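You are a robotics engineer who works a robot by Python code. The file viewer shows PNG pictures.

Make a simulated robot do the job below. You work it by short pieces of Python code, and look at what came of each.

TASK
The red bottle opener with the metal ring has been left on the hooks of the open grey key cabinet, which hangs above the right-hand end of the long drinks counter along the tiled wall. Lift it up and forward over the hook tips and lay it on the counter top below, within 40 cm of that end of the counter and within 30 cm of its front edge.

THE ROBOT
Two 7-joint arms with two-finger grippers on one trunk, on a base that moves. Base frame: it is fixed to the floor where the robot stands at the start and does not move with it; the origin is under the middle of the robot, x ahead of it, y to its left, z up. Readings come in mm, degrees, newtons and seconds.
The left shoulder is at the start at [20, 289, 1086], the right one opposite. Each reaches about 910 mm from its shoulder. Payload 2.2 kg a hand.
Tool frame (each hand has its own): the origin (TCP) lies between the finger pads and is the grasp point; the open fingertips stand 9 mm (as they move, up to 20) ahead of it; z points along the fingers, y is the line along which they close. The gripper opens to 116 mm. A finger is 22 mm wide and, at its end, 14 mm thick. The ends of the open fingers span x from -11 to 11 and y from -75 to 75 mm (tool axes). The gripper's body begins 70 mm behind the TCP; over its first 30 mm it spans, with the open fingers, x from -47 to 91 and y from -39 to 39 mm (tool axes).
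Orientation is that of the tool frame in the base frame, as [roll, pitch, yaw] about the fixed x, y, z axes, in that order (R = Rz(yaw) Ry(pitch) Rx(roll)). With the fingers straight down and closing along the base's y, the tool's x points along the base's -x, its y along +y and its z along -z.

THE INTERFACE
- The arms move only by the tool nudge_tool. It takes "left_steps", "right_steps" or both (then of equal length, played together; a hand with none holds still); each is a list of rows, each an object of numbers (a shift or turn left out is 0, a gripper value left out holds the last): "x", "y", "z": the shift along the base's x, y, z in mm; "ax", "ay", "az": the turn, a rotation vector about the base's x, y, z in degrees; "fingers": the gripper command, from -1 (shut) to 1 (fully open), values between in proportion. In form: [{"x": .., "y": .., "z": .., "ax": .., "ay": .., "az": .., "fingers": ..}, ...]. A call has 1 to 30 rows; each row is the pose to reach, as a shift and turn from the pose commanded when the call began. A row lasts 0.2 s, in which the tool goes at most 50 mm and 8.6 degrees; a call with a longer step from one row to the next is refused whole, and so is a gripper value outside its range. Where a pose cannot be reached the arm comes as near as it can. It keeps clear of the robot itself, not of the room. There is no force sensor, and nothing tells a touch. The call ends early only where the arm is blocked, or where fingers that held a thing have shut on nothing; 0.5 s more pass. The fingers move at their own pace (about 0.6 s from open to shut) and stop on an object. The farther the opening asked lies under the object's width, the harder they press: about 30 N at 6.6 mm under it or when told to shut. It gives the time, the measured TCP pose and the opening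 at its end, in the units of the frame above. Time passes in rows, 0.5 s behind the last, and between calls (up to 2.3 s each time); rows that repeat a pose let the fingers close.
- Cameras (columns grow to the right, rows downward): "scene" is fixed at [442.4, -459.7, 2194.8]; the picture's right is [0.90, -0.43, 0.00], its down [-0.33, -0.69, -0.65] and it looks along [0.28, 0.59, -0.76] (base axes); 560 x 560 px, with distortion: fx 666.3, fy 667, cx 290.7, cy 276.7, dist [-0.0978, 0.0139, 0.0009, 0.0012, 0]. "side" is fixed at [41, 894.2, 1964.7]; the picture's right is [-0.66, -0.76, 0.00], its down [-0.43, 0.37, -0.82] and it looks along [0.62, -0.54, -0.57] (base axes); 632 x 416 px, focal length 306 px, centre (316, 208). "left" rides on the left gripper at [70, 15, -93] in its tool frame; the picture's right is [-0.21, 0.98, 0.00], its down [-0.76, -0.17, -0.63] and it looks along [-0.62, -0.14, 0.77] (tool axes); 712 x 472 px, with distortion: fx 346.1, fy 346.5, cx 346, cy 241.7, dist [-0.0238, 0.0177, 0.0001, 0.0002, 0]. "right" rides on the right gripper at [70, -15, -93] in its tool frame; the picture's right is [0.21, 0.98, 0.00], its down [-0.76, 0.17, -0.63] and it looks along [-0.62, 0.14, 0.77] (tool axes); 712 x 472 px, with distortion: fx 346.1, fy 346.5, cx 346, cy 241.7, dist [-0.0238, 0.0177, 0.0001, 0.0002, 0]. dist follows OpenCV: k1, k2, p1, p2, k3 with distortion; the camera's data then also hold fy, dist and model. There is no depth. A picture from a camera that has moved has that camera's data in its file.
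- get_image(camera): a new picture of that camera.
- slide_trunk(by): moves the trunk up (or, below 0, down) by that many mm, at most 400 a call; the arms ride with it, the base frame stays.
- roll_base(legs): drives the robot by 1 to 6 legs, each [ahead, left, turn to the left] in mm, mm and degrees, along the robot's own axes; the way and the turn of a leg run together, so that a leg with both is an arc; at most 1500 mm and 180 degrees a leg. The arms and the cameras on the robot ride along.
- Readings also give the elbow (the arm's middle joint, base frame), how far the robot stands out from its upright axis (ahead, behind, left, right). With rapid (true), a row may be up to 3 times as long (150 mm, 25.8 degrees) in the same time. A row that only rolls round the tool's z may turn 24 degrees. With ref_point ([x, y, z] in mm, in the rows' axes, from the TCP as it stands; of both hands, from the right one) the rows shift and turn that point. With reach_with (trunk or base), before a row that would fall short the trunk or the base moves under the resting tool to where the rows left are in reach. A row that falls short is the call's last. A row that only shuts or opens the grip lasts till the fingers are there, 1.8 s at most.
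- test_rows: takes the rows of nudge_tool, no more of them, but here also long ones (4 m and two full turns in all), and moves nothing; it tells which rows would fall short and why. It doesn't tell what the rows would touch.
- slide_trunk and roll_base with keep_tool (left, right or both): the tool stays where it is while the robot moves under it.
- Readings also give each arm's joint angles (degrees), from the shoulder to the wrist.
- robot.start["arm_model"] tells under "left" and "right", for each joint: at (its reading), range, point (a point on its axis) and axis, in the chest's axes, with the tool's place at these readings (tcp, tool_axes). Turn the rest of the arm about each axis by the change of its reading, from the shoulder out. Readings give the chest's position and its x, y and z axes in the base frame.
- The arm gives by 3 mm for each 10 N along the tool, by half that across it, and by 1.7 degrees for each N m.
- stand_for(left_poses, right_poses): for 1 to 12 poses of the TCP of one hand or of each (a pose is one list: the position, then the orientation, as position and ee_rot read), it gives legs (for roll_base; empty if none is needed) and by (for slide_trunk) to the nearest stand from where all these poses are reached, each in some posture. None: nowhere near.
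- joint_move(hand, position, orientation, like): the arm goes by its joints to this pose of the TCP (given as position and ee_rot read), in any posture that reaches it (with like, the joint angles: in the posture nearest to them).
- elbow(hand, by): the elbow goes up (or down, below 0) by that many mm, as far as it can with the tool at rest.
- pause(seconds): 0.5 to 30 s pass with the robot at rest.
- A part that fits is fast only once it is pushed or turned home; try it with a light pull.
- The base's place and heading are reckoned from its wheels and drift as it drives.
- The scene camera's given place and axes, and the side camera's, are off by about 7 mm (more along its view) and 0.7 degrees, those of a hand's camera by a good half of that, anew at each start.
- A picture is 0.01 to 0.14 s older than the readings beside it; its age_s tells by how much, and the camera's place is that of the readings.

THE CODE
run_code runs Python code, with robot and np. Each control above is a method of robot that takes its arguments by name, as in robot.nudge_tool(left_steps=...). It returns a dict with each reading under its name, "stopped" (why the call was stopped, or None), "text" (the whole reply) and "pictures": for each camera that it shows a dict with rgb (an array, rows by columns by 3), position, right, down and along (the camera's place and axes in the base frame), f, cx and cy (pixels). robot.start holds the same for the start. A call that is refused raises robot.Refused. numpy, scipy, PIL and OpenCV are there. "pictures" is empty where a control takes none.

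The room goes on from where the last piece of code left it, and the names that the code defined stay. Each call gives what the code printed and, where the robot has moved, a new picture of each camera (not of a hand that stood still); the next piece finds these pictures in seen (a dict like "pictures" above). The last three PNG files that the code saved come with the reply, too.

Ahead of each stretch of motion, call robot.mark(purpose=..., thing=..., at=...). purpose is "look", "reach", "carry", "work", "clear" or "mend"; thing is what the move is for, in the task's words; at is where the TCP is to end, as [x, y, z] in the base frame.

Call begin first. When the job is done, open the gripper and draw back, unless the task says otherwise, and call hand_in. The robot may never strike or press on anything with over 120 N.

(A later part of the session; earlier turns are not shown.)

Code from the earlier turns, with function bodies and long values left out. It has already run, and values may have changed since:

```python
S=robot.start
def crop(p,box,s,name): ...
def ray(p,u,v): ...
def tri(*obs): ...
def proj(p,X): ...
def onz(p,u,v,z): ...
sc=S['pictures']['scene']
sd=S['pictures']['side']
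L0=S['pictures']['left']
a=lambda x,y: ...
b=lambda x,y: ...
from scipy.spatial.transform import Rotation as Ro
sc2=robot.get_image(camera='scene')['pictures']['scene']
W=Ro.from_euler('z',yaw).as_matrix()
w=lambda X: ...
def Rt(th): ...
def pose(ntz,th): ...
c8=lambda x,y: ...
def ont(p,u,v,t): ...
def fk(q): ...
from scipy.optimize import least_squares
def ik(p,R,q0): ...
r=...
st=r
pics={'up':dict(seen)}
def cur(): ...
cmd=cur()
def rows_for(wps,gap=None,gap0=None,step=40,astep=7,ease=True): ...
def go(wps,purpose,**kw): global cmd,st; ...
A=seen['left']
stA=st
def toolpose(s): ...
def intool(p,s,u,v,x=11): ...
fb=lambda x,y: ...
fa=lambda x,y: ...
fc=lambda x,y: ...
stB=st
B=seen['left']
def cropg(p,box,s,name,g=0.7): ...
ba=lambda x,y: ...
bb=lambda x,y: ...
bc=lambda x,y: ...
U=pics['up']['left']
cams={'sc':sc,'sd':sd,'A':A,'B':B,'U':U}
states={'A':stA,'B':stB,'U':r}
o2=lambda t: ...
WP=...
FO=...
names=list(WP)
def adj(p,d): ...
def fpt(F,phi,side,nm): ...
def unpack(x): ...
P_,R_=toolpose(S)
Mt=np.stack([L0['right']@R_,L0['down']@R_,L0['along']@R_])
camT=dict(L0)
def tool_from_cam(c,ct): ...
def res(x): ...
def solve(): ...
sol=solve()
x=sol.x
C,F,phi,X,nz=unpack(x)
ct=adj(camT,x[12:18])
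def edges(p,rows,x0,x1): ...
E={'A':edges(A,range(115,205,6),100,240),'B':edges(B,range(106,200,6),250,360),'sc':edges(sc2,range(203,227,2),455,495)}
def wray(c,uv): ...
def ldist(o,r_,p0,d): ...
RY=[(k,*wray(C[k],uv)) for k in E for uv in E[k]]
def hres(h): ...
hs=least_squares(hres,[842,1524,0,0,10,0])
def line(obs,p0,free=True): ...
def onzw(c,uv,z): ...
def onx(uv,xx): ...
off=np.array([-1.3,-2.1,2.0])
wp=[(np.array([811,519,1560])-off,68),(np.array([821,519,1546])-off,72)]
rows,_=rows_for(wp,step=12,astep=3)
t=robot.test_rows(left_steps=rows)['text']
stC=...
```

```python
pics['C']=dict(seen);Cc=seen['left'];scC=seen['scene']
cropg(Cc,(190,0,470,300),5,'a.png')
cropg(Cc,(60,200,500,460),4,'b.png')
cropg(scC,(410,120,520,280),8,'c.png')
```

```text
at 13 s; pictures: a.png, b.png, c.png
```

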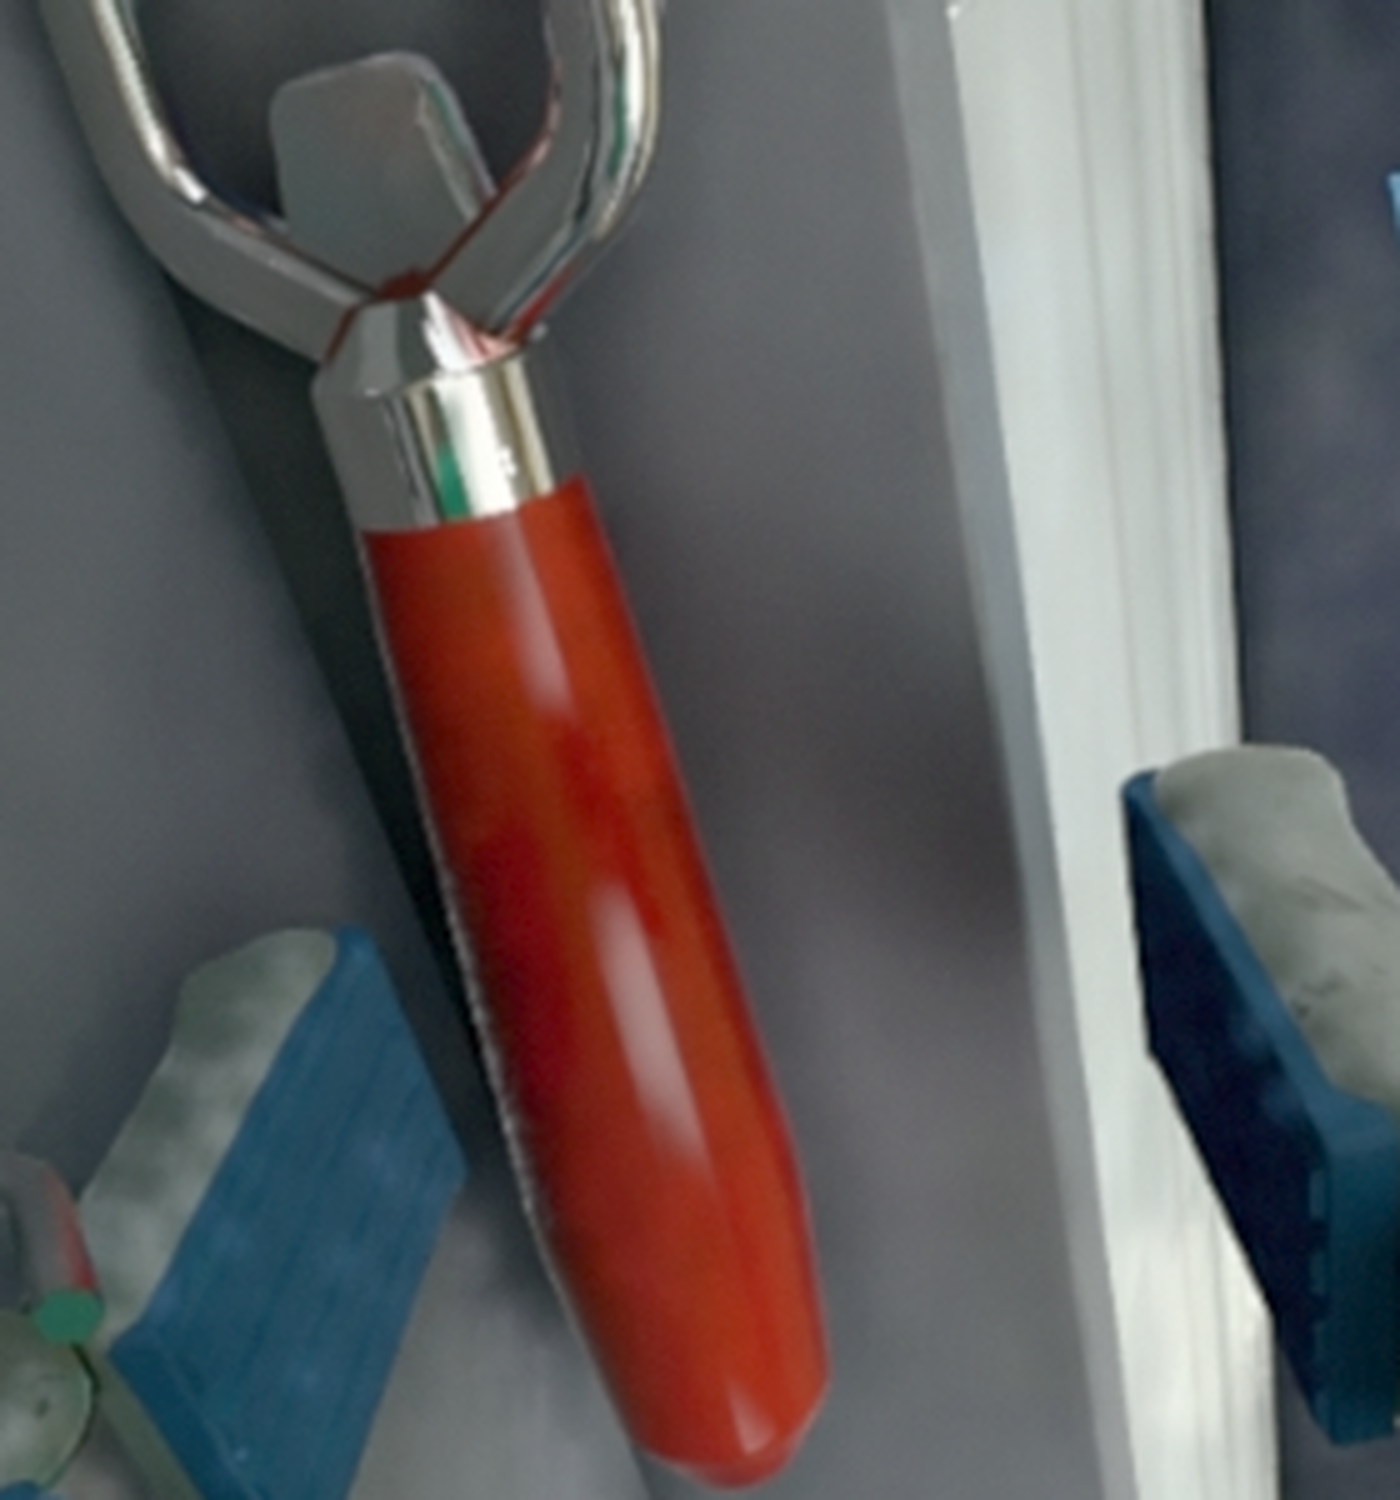

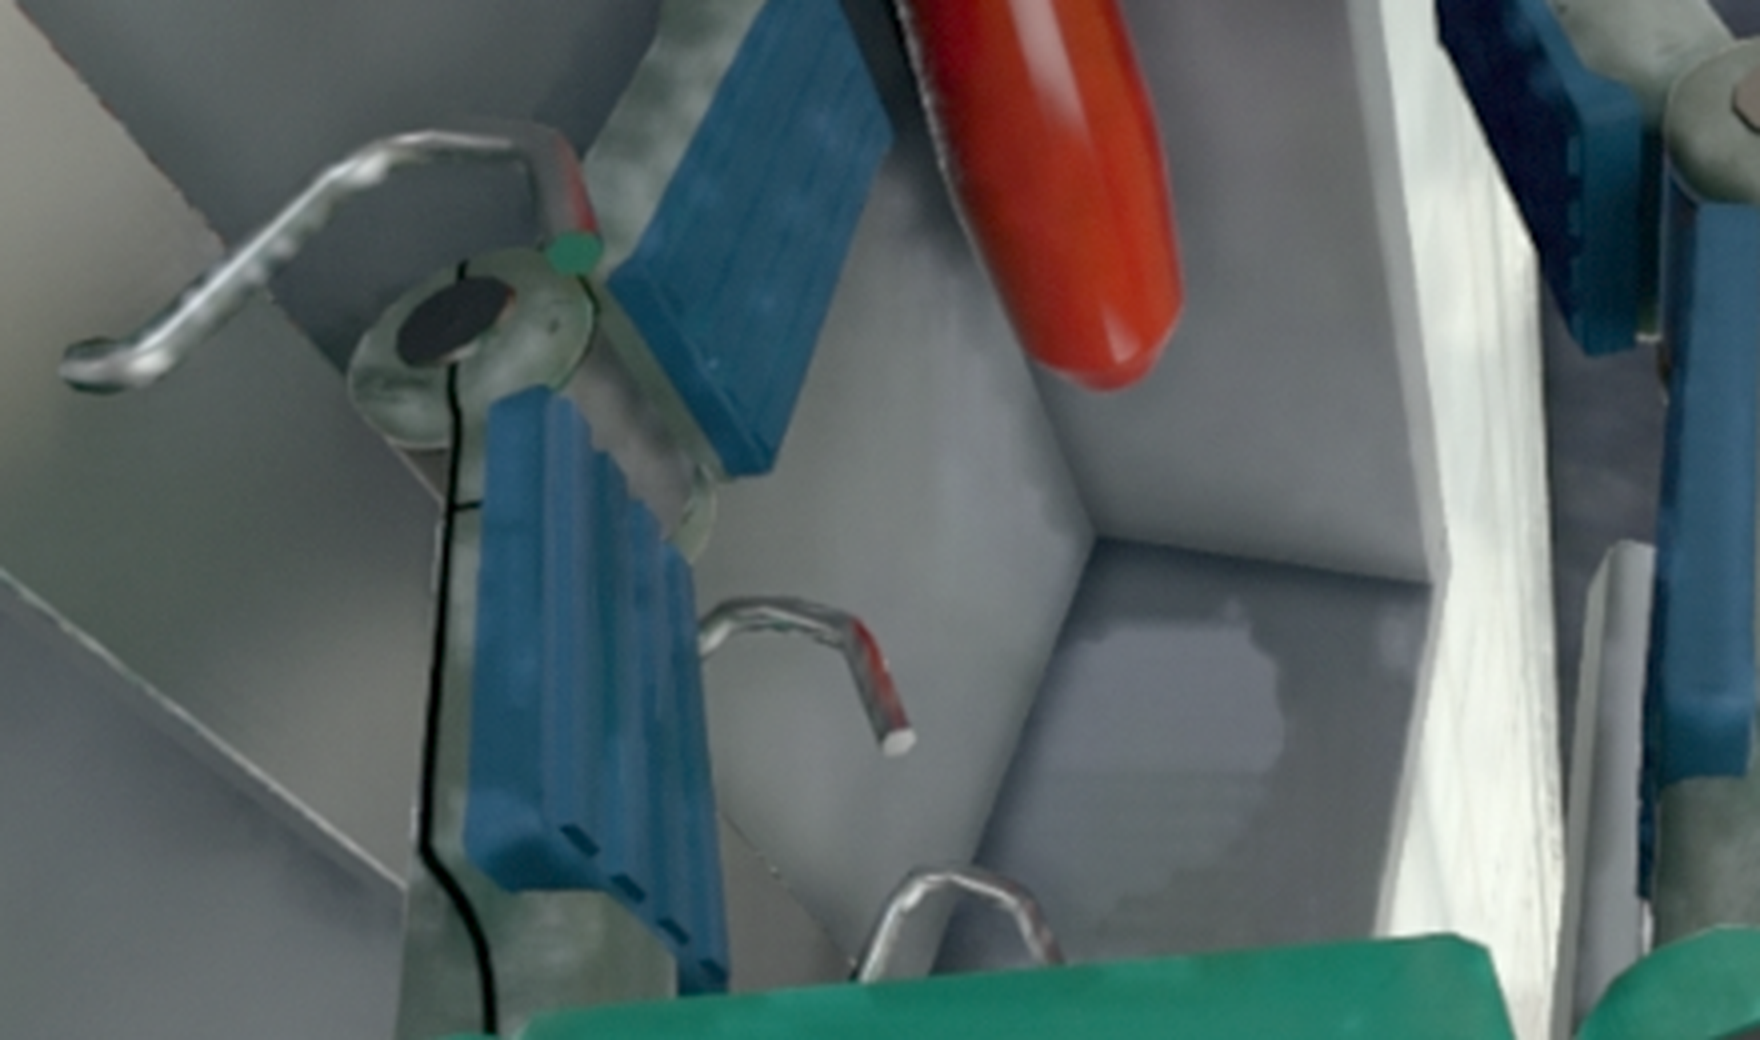

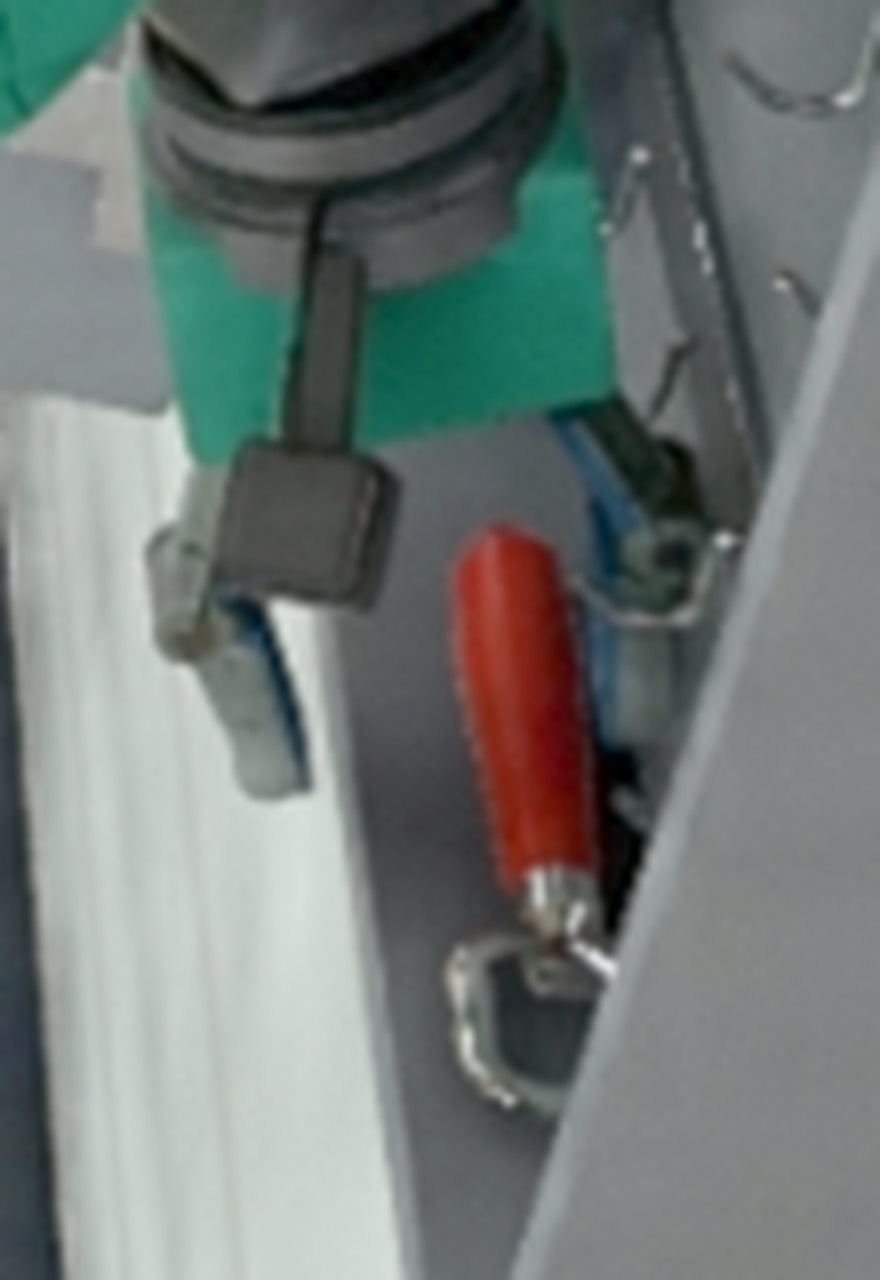

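```python
ca=lambda x,y:(190+x/5-.5,y/5-.5)
cb=lambda x,y:(60+x/4-.5,200+y/4-.5)
cc=lambda x,y:(410+x/8-.5,120+y/8-.5)
cams['C']=Cc;states['C']=stC
for nm,uv in dict(inner=cb(1433,584),outer=cb(1449,578),backL=cb(1096,537),h3t=cb(574,251),h2t=cb(899,742),h3b=cb(85,362),collar=ca(475,513),cl1=(477,167),cl2=(469,34.5),cl3=(625,154.5)).items(): WP[nm]['C']=uv
FO+=[('C','C',s_,n_,uv) for a_,k_,s_,n_,uv in FO if a_=='B' and k_=='B']+[('C','sc',-1,'k',cc(671,555)),('C','sc',1,'k',cc(195,640)),('C','sc',1,'tn',cc(310,787))]
sol=solve();x=sol.x;C,F,phi,X,nz=unpack(x);ct=adj(camT,x[12:18])
print('rms',np.sqrt(np.mean(sol.fun**2)),np.abs(sol.fun).max());print(x[:18].reshape(3,6));print(F,phi);print(nz)
for nm in names: print(nm,w(X[nm]))
E['C']=edges(Cc,range(112,215,6),240,370)
RY=[(k,*wray(C[k],uv)) for k in E for uv in E[k]]
hs=least_squares(hres,[842,1524,0,0,10,0]);print('handle n,z,dn,dz,r,dr',hs.x.round(3).tolist(),np.abs(hs.fun).max())
print('front top',line([('A',o2(fa(432,0))),('A',o2(fa(716,595))),('A',o2(fa(912,1007))),('B',ba(726,0)),('B',ba(797,400)),('B',ba(970,1400)),('B',bb(1121,613)),('C',ca(887,0)),('C',ca(1101,1500))],[812,1513]))
print('back',line([('B',ba(275,335)),('B',ba(392,660)),('B',ba(602,1280)),('B',bb(858,543)),('sc',o2(c8(329,228))),('sc',o2(c8(400,600))),('C',ca(170,285)),('C',ca(435,940))],[866,1513]))
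P,R=tool_from_cam(C['C'],ct);print('tcp',w(P),'cmd',w(cmd[0]),W.T@R)
for s_ in (-1,1):
    print([w(P+R@fpt(F,phi['C'],s_,n_)) for n_ in ('tn','tf','k')])
print('outer tip',w(P+R@onx(ba(127,1010),F[8])))
```

```text
rms 0.716760975765314 3.8813592694828003
[[ 3.04  0.32 -6.43  0.09  0.01 -0.64]
 [ 0.12  3.72 -0.29 -0.49 -0.12  0.06]
 [ 1.4   0.41  8.7  -0.17 -0.1  -0.2 ]]
[ 23.65 -74.12  38.62 -23.61  20.84  18.34  26.78 -21.38  10.58  11.44] {'A': np.float64(5.3935573446851724e-11), 'B': np.float64(3.3131595579949704), 'U': np.float64(27.941706184135835), 'C': np.float64(3.3090086736707254)}
[[-0.25  0.79 -0.29  0.04  0.04 -0.16]
 [-0.35 -0.11 -0.3  -0.03 -0.02  0.11]
 [ 0.11  0.15  0.01 -0.06  0.04  0.03]
 [ 0.54 -0.82  1.06  0.08  0.    0.03]]
inner [ 813.6  635.3 1512.1]
outer [ 813.6  646.5 1501.1]
backL [ 868.6  638.9 1510.2]
h1b [ 859.3  601.9 1596.9]
h2b [ 858.6  549.1 1596.8]
h3b [ 858.5  496.1 1597.5]
h1t [ 836.1  603.  1585.3]
h2t [ 835.5  549.9 1585.4]
h3t [ 835.8  497.8 1585.3]
h4t [ 836.1  445.1 1585.1]
door [ 788.3  633.8 1502.4]
collar [ 843.4  487.1 1521.3]
cl1 [798.5 883.  874.2]
cl2 [818.3 609.6 879.8]
cl3 [523.7 865.5 875.1]
cl4 [543.2 593.7 878.9]
cnt [159.9 506.  871.5]
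cntb [883.5 503.7 868.4]
fbr [ 814.5  348.7 1500.4]
ftr [ 813.9  352.3 1857.8]
dbo [ 501.4  709.  1502.6]
handle n,z,dn,dz,r,dr [843.665, 1522.859, 0.006, 0.058, 9.842, 0.058] 1.4079129892318094
front top ([813.7, 1512.174, 0.005, -0.002], array([-0.1,  0.1, -0. ,  0. ,  0.1, -0.2,  0.1,  0. , -0. ,  0.1, -0. ]))
back ([868.353, 1510.272, 0.003, -0.0], array([-0.3,  0.2, -0.2,  0. , -0. , -0.1, -0.1,  0.5,  0.1, -0. ]))
tcp [ 822.2  519.9 1546.4] cmd [ 822.3  521.1 1544. ] [[ 0.   -0.95  0.31]
 [-1.   -0.    0.  ]
 [-0.   -0.31 -0.95]]
[array([ 852.8,  509.4, 1537. ]), array([ 852.7,  530.5, 1537.1]), array([ 854.1,  508.3, 1582.5])]
[array([ 803. ,  509.3, 1520.8]), array([ 803. ,  530.5, 1520.9]), array([ 775.1,  508.2, 1556.8])]
outer tip [ 862.7  509.3 1546.5]
at 13 s; pictures: none, as the robot has not moved
```

```python
off=np.array([-0.1,-1.2,2.4])
go([(np.array([824.2,519,1540])-off,72),(np.array([824.4,518.5,1532.4])-off,72)],'reach',step=6);stD=st
```

```text
stopped None tcp [ 823.3  517.1 1533.4] rot err [0.3 0.  0.2] gap 50.7 q [144.5, -0.5, -37.2, 44.2, 29.5, -88.8, 64.3] elbow [ 464.4  380.3 1619.6] [-480.0, 10.0]
at 14 s; pictures: scene, left, side
```

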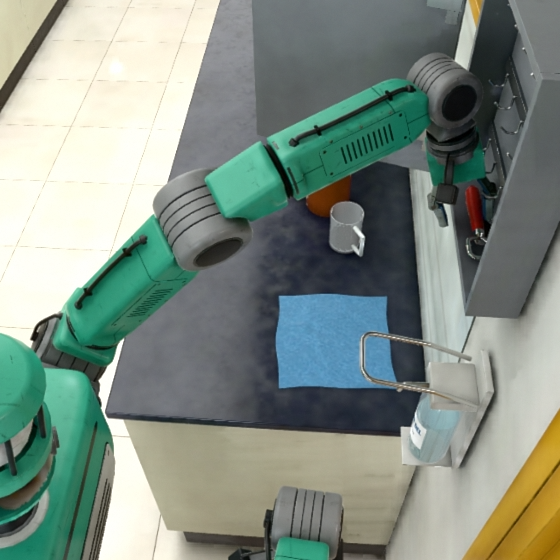

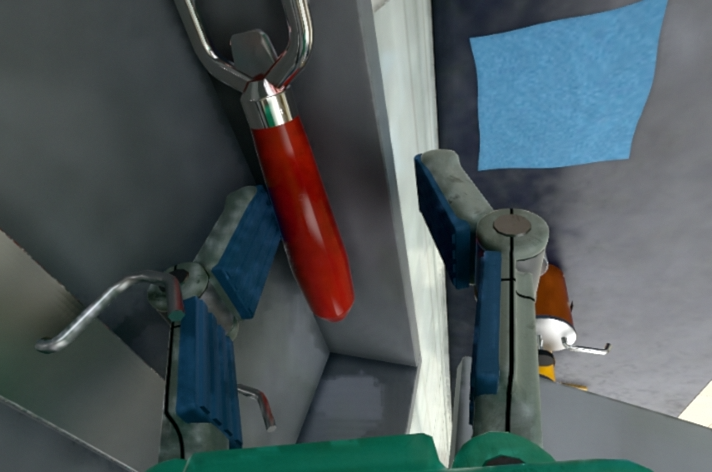

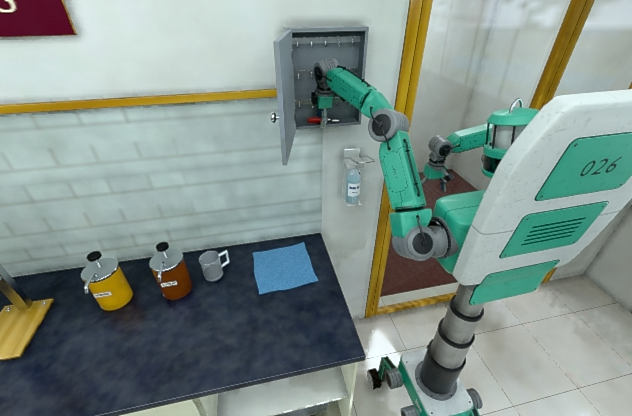

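```python
pics['D']=dict(seen)
def rel(seq,purpose):
    global st,cmd
    rows=[]
    for d,g in seq:
        v=W@np.array(d,float);rows.append(dict(x=float(v[0]),y=float(v[1]),z=float(v[2]),fingers=float(g/58-1)))
    robot.mark(purpose=purpose,thing='red bottle opener',at=[float(q) for q in (cmd[0]+v).round()])
    st=robot.nudge_tool(left_steps=rows);cmd=(cmd[0]+v,cmd[1]) if st['stopped'] is None else cur()
    print(st['stopped'],w(st['left_position']),st['left_ee_rot'],st['left_finger_gap'])
rel([((-2,0,0),48),((-5,0,0),43),((-7,0,.3),38),((-7,0,1),33),((-7,0,1.7),28),((-7,0,2.4),23),((-7,0,2.7),17),((-7,0,2.7),0)],'reach');stE=st
```

```text
None [ 818.5  519.1 1534.6] [-162.0, -0.2, -118.2] 18.8
at 18 s; pictures: scene, left, side
```

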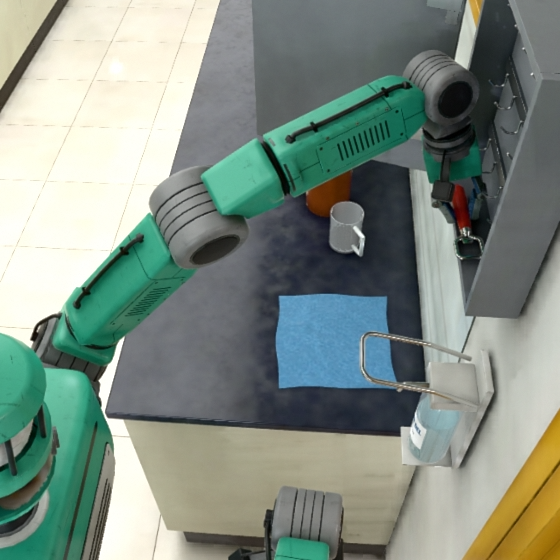

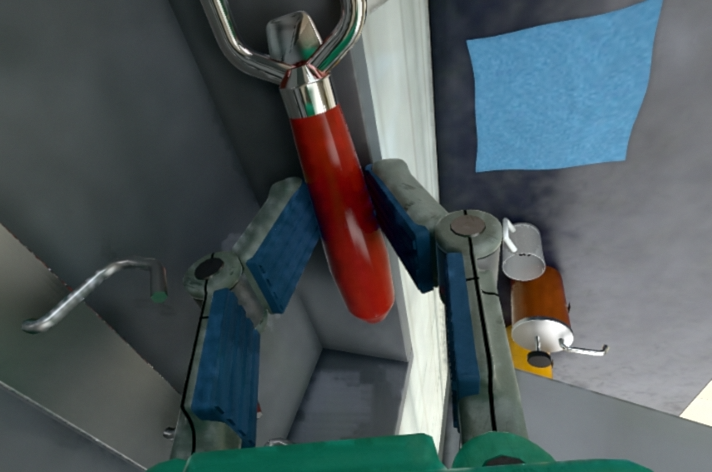

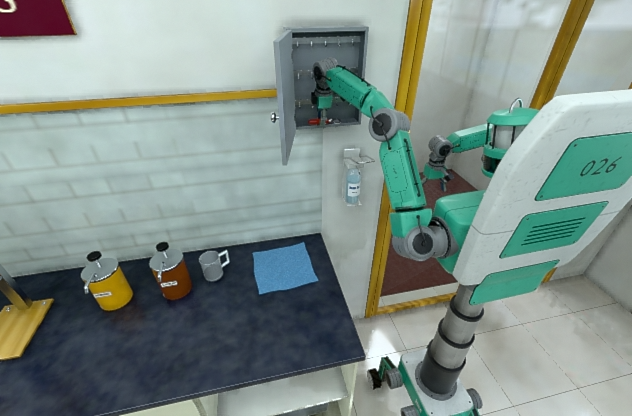

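```python
pics['E']=dict(seen)
def inhand(p):
    ry=[ray(ct,*uv) for uv in edges(p,list(range(124,165,4))+list(range(250,270,4)),270,410)]
    def f(h):
        out=[]
        for o,r_ in ry:
            d,s=ldist(o,r_,np.array([0,h[0],h[1]]),np.array([1,h[2],h[3]]));out.append(abs(d)-min(9.75-0.058*s,11.3))
        return out
    s=least_squares(f,[0,13,0,0]);return s.x.round(3).tolist(),np.abs(s.fun).max().round(2)
print(inhand(seen['left']))
cropg(seen['left'],(190,0,490,330),4,'a.png')
cropg(seen['scene'],(410,160,520,280),8,'c.png')
def simulate(rows):
    Cb=np.array(st['chest position']);Rb=np.array(st['chest axes']).T;q=np.array(st['left_joint angles'])
    for r_ in rows:
        p=cmd[0]+[r_['x'],r_['y'],r_['z']];R=Ro.from_rotvec([r_['ax'],r_['ay'],r_['az']],degrees=True).as_matrix()@cmd[1]
        q,e=ik(Rb.T@(p-Cb),Rb.T@R,q);pts=fk(q)[2]@Rb.T+Cb
        print(w(p),q.round(),round(e,1),'el',w(pts[3]),'wr',w(pts[5]))
wp=[((740,520,1560),72),((600,525,1400),75),((480,580,1130),78),((380,650,940),80)]
rows,_=rows_for(wp,step=45);simulate(rows[1::2]);print(robot.test_rows(left_steps=rows))
```

```text
([-1.897, 23.12, -0.031, 0.008], np.float64(0.38))
[ 754.5  519.9 1558.7] [155.  -4. -38.  59.  28. -87.  59.] 0.0 el [ 411.1  359.3 1655.7] wr [ 690.4  520.  1756.2]
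[ 687.8  520.8 1532.6] [164.  -9. -39.  79.  27. -80.  52.] 0.0 el [ 355.2  327.6 1679.6] wr [ 627.1  520.9 1731.2]
[ 631.3  523.  1453.3] [167. -16. -44. 101.  33. -70.  40.] 0.0 el [ 336.8  285.2 1679.1] wr [ 574.8  523.  1653.1]
[ 585.8  526.8 1375.6] [167. -18. -45. 117.  37. -60.  29.] 0.0 el [ 335.8  272.  1676.3] wr [ 533.1  526.8 1576.4]
[ 549.8  538.6 1298.8] [166. -13. -44. 129.  40. -47.  21.] 0.0 el [ 341.   302.1 1681.1] wr [ 500.1  538.6 1500.4]
[ 518.   556.7 1218.8] [164.  -1. -43. 136.  43. -30.  11.] 0.0 el [ 353.1  377.3 1681.4] wr [ 471.3  556.7 1421.1]
[ 484.9  577.2 1140.4] [164.  18. -42. 140.  42. -11.   3.] 0.0 el [ 348.1  493.4 1656.7] wr [ 441.3  577.2 1343.4]
[ 448.   599.6 1066. ] [141.  18. -49. 139. 102. -28. -60.] 0.0 el [ 460.9  497.5 1586.7] wr [ 407.2  599.6 1269.6]
[409.6 627.1 993.4] [126.  27. -48. 134. 114. -37. -76.] 0.0 el [ 495.   552.5 1502.6] wr [ 371.5  627.1 1197.5]
[380. 650. 940.] [116.  35. -45. 128. 118. -40. -82.] 0.0 el [ 492.9  593.5 1442. ] wr [ 344.   650.  1144.5]
{'stopped': None, 'text': 'every row is in reach', 'every row is in reach': '', 'pictures': {}}
at 18 s; pictures: scene, side, a.png, c.png
```

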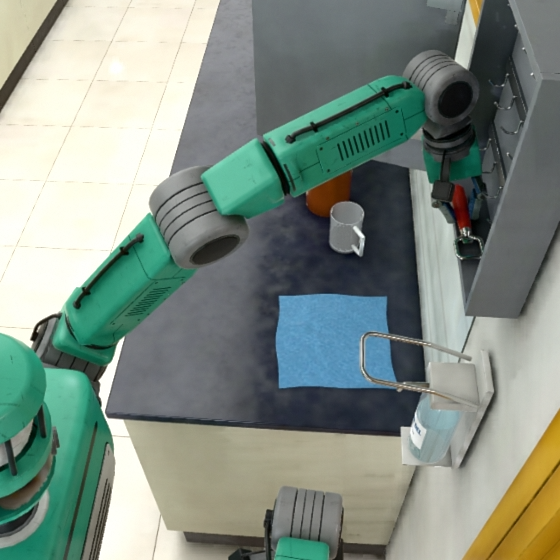

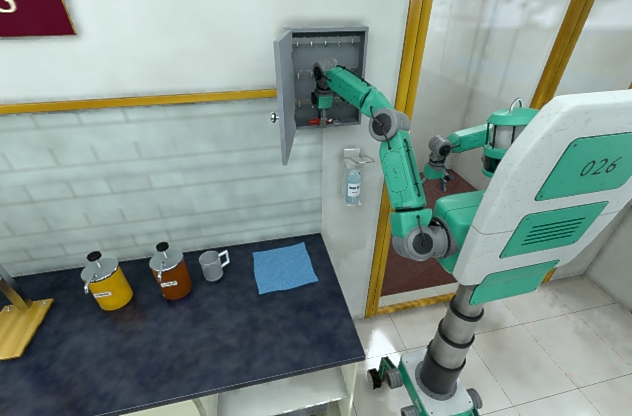

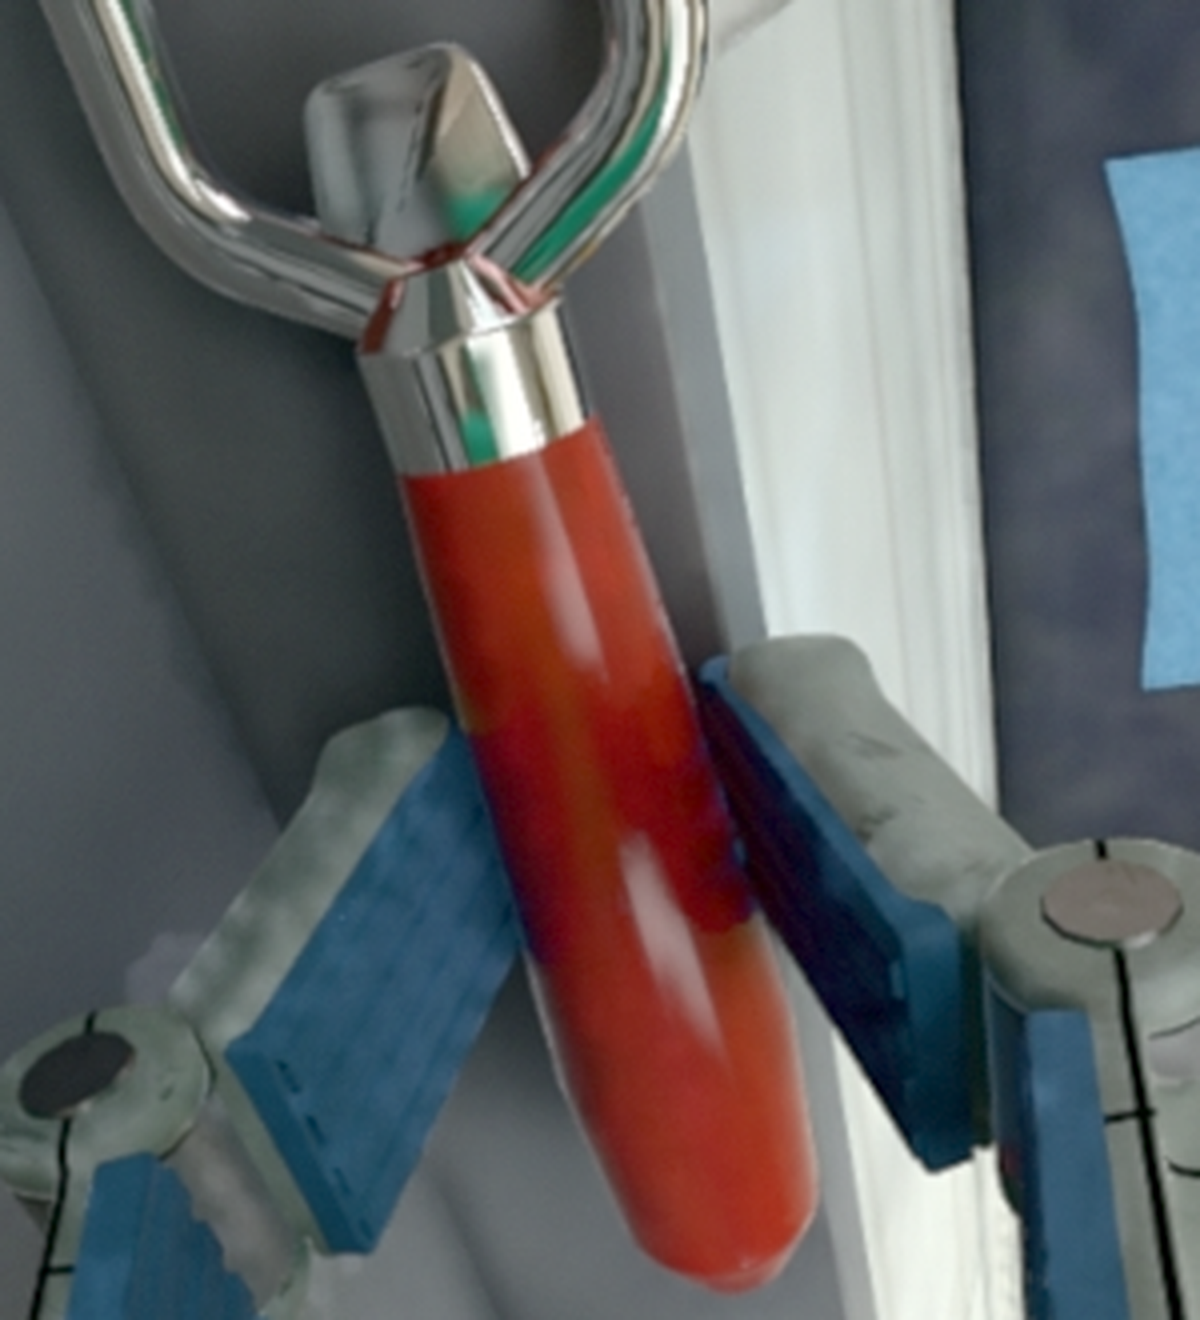

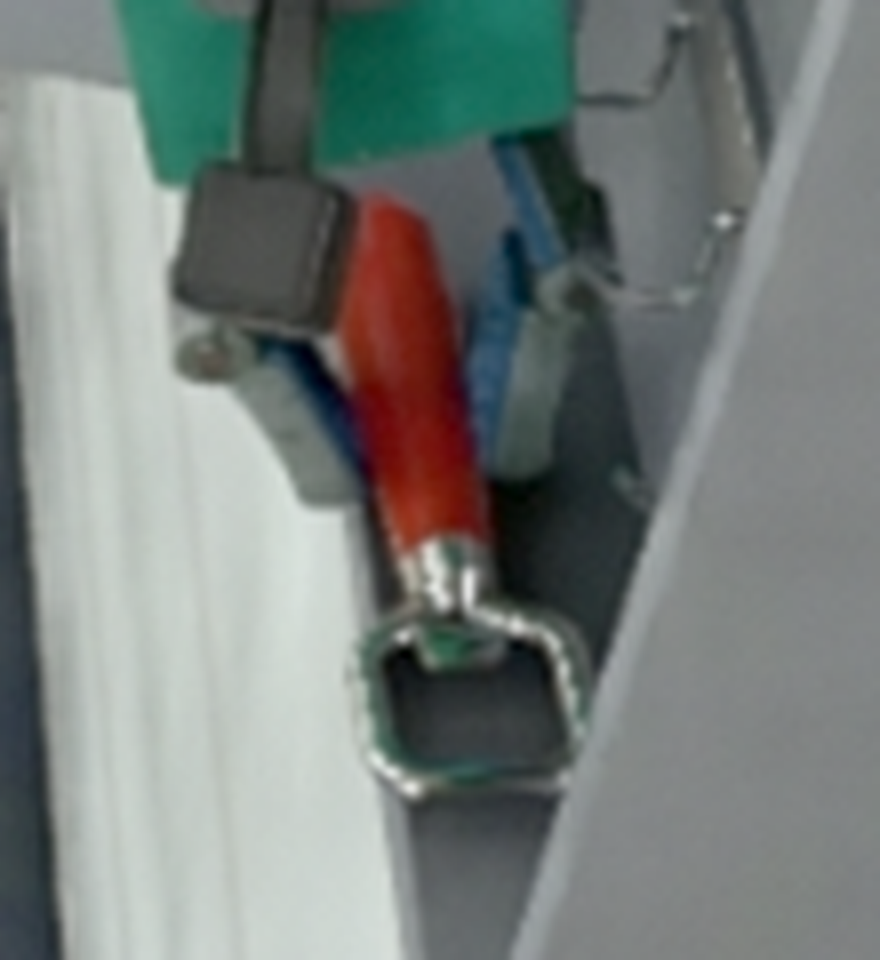

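```python
rel([((0,0,4),0),((-1,0,10),0),((-3,0,15),0)],'carry');stF=st
```

```text
None [ 813.3  518.8 1552.4] [-162.0, -0.2, -118.2] 18.8
at 19 s; pictures: scene, left, side
```

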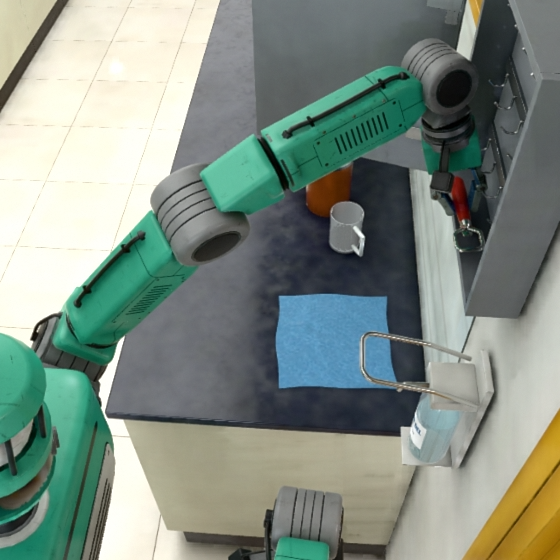

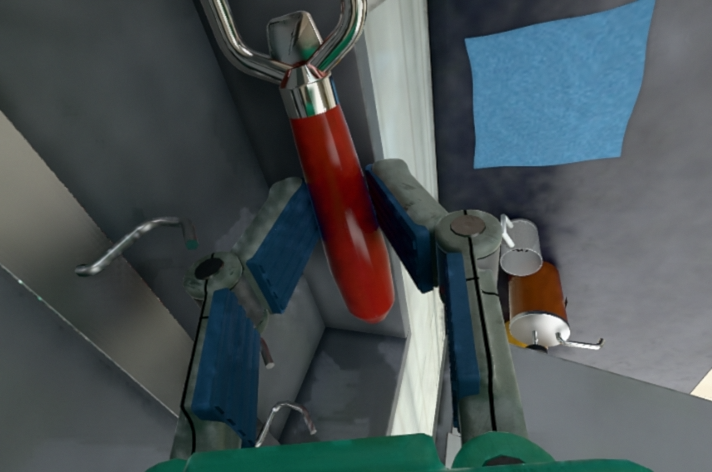

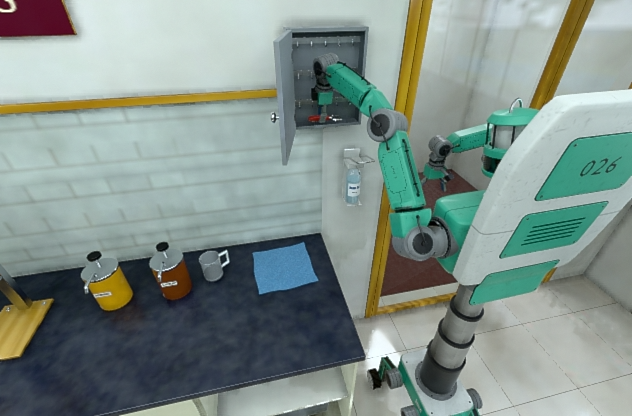

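```python
pics['F']=dict(seen)
wp=[((735,520,1562),72),((600,525,1400),76),((480,580,1130),82),((380,655,945),87)]
rows,_=rows_for(wp,step=40);t=robot.test_rows(left_steps=rows)['text'];print(len(rows),t)
if 'every row' in t:
    go(wp,'carry',step=40);stG=st
```

```text
22 every row is in reach
stopped None tcp [380.6 652.2 947.9] rot err [0.3 0.1 0.2] gap 0.3 q [150.7, 54.6, -48.1, 127.8, 23.0, 9.5, -1.0] elbow [ 335.2  671.9 1491.1] [-480.0, 10.0]
at 24 s; pictures: scene, left, side
```

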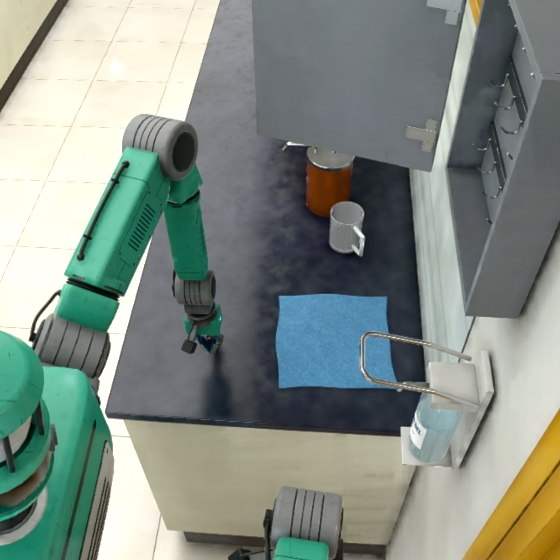

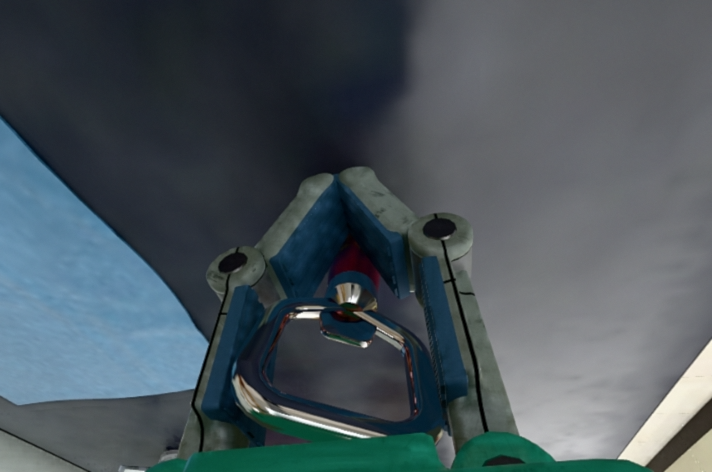

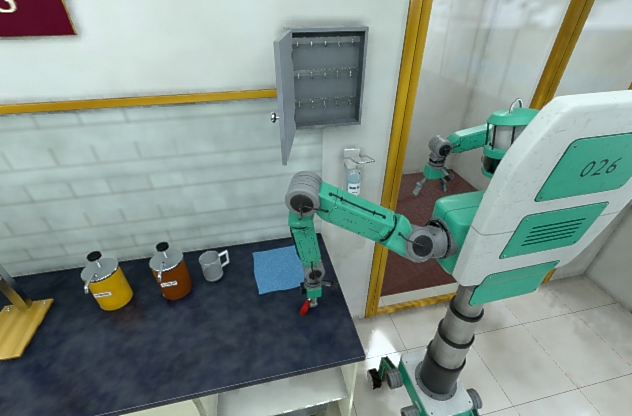

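```python
pics['G']=dict(seen);G=seen['left']
cropg(G,(190,150,520,472),4,'a.png',0.55)
cropg(seen['scene'],(165,295,255,405),10,'b.png',0.6)
cropg(seen['side'],(280,265,345,330),16,'c.png',0.6)
```

```text
at 24 s; pictures: a.png, b.png, c.png
```

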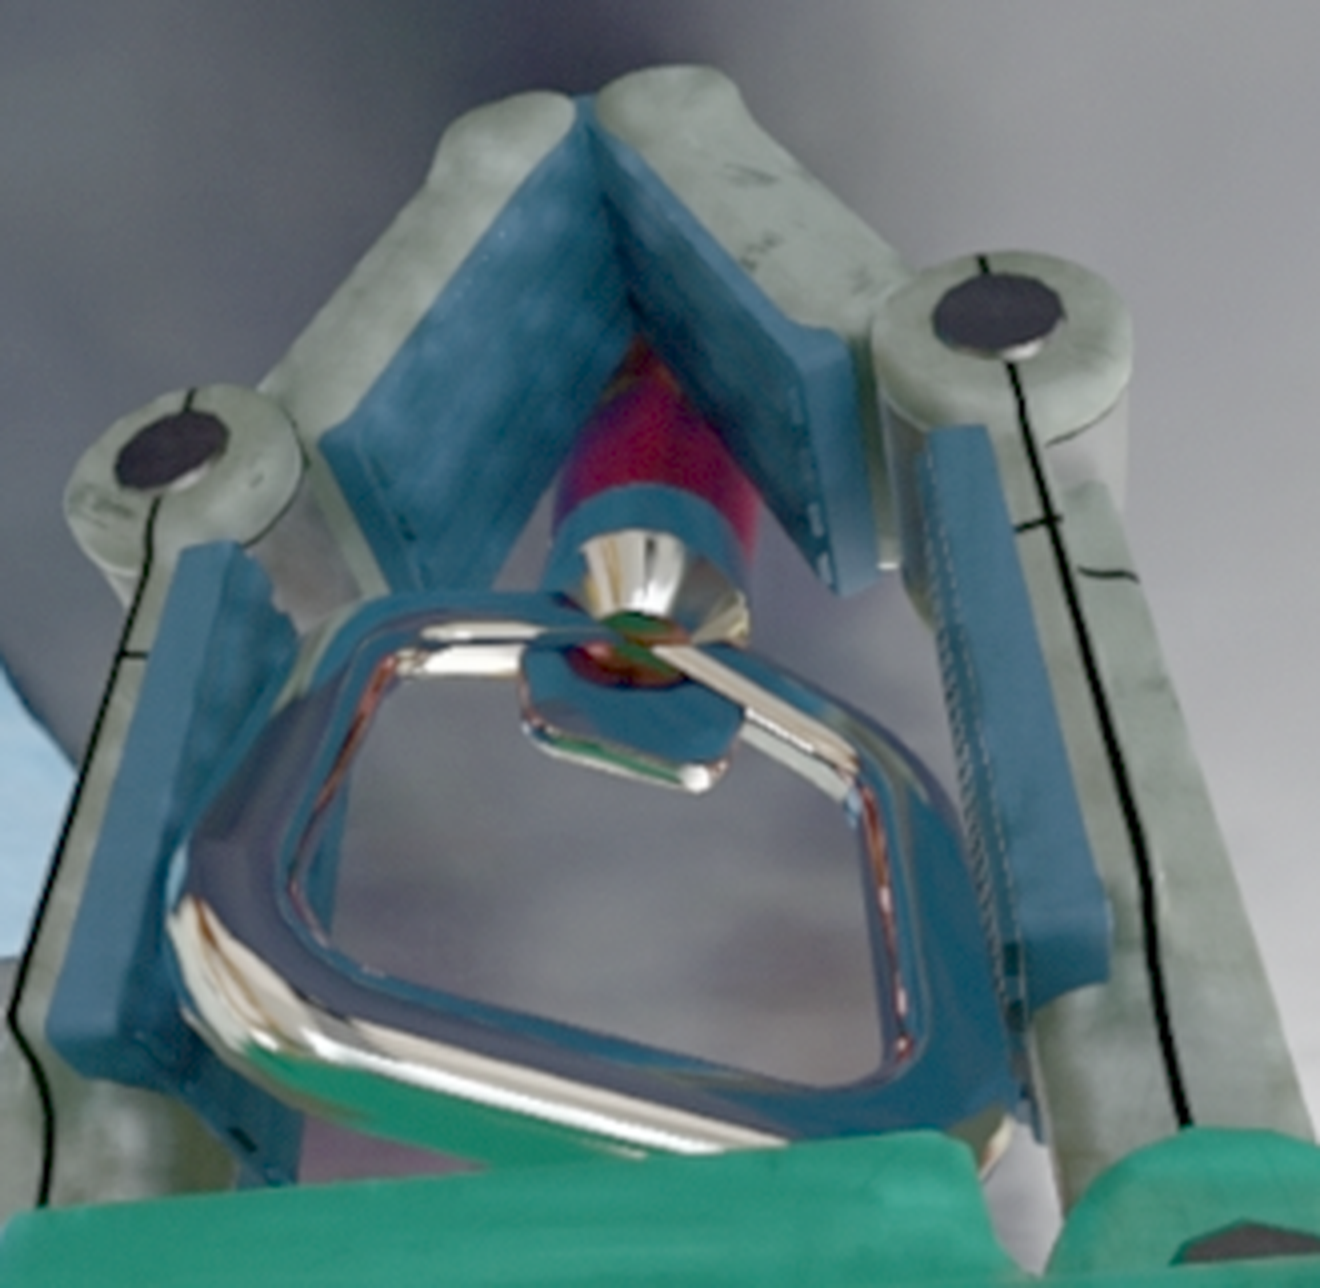

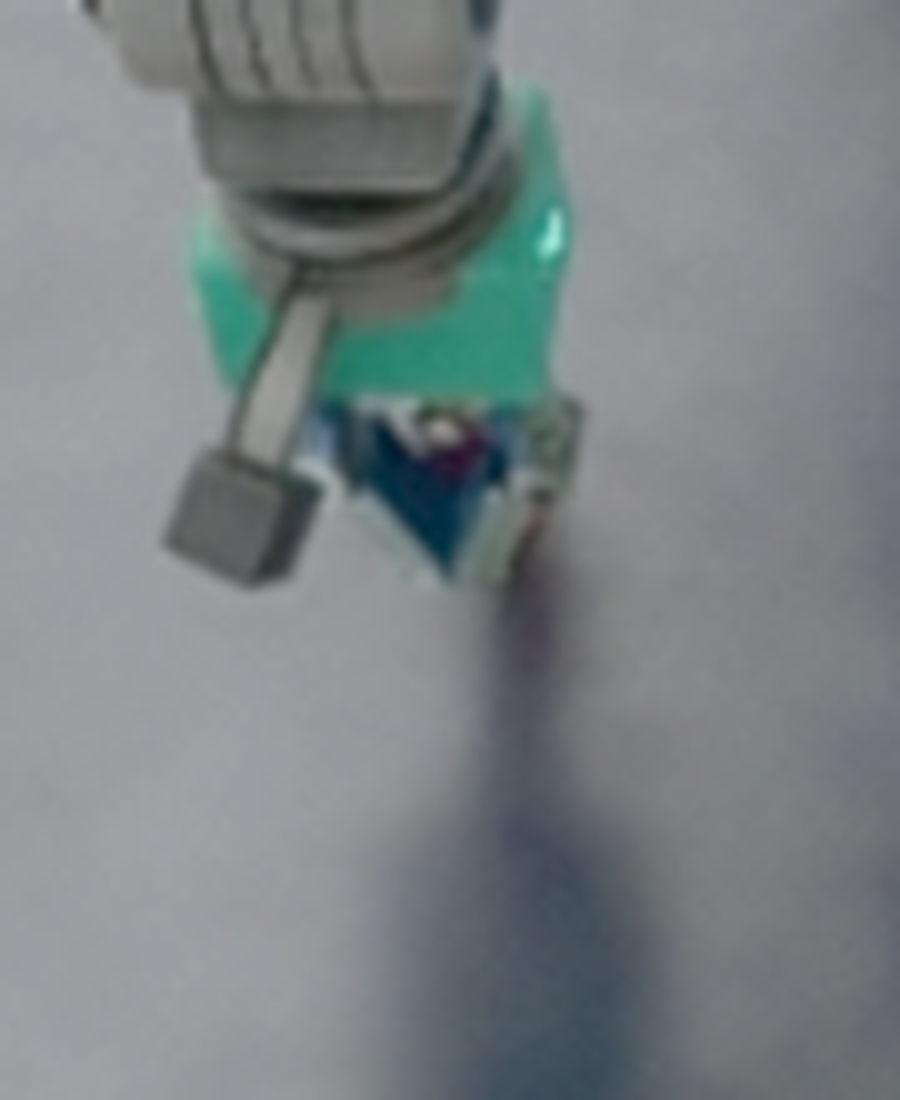

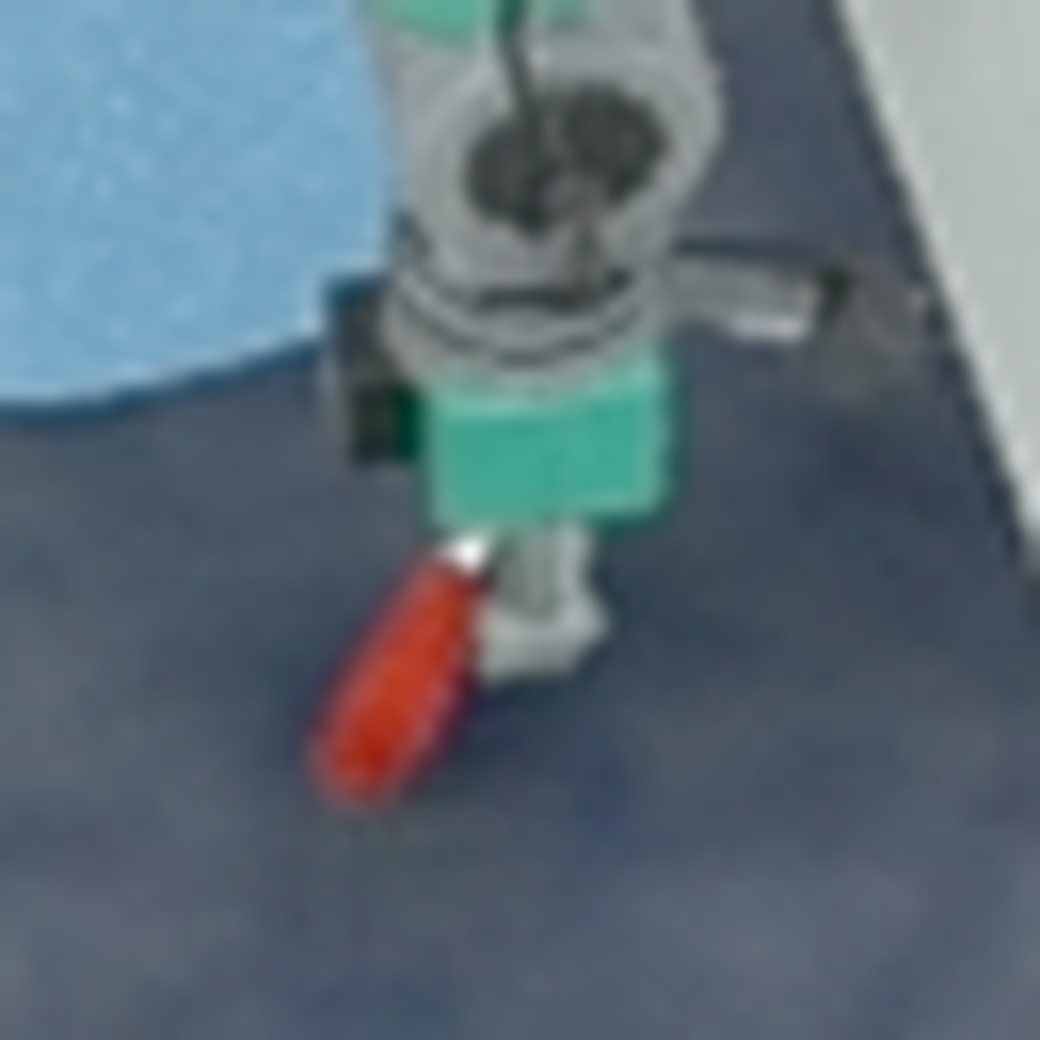

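```python
cropg(G,(580,320,712,472),6,'a.png',0.8)
cropg(G,(0,90,240,472),3,'b.png',0.8)
cropg(L0,(0,0,712,472),2,'c.png',0.7)
print('tip in scene',proj(C['sc'],toolpose(stG)[0]+toolpose(stG)[1]@[10.6,0,17]),(165+45-.5,295+57.5-.5))
```

```text
tip in scene [[209.3  353.18]] (209.5, 352.0)
at 24 s; pictures: a.png, b.png, c.png
```

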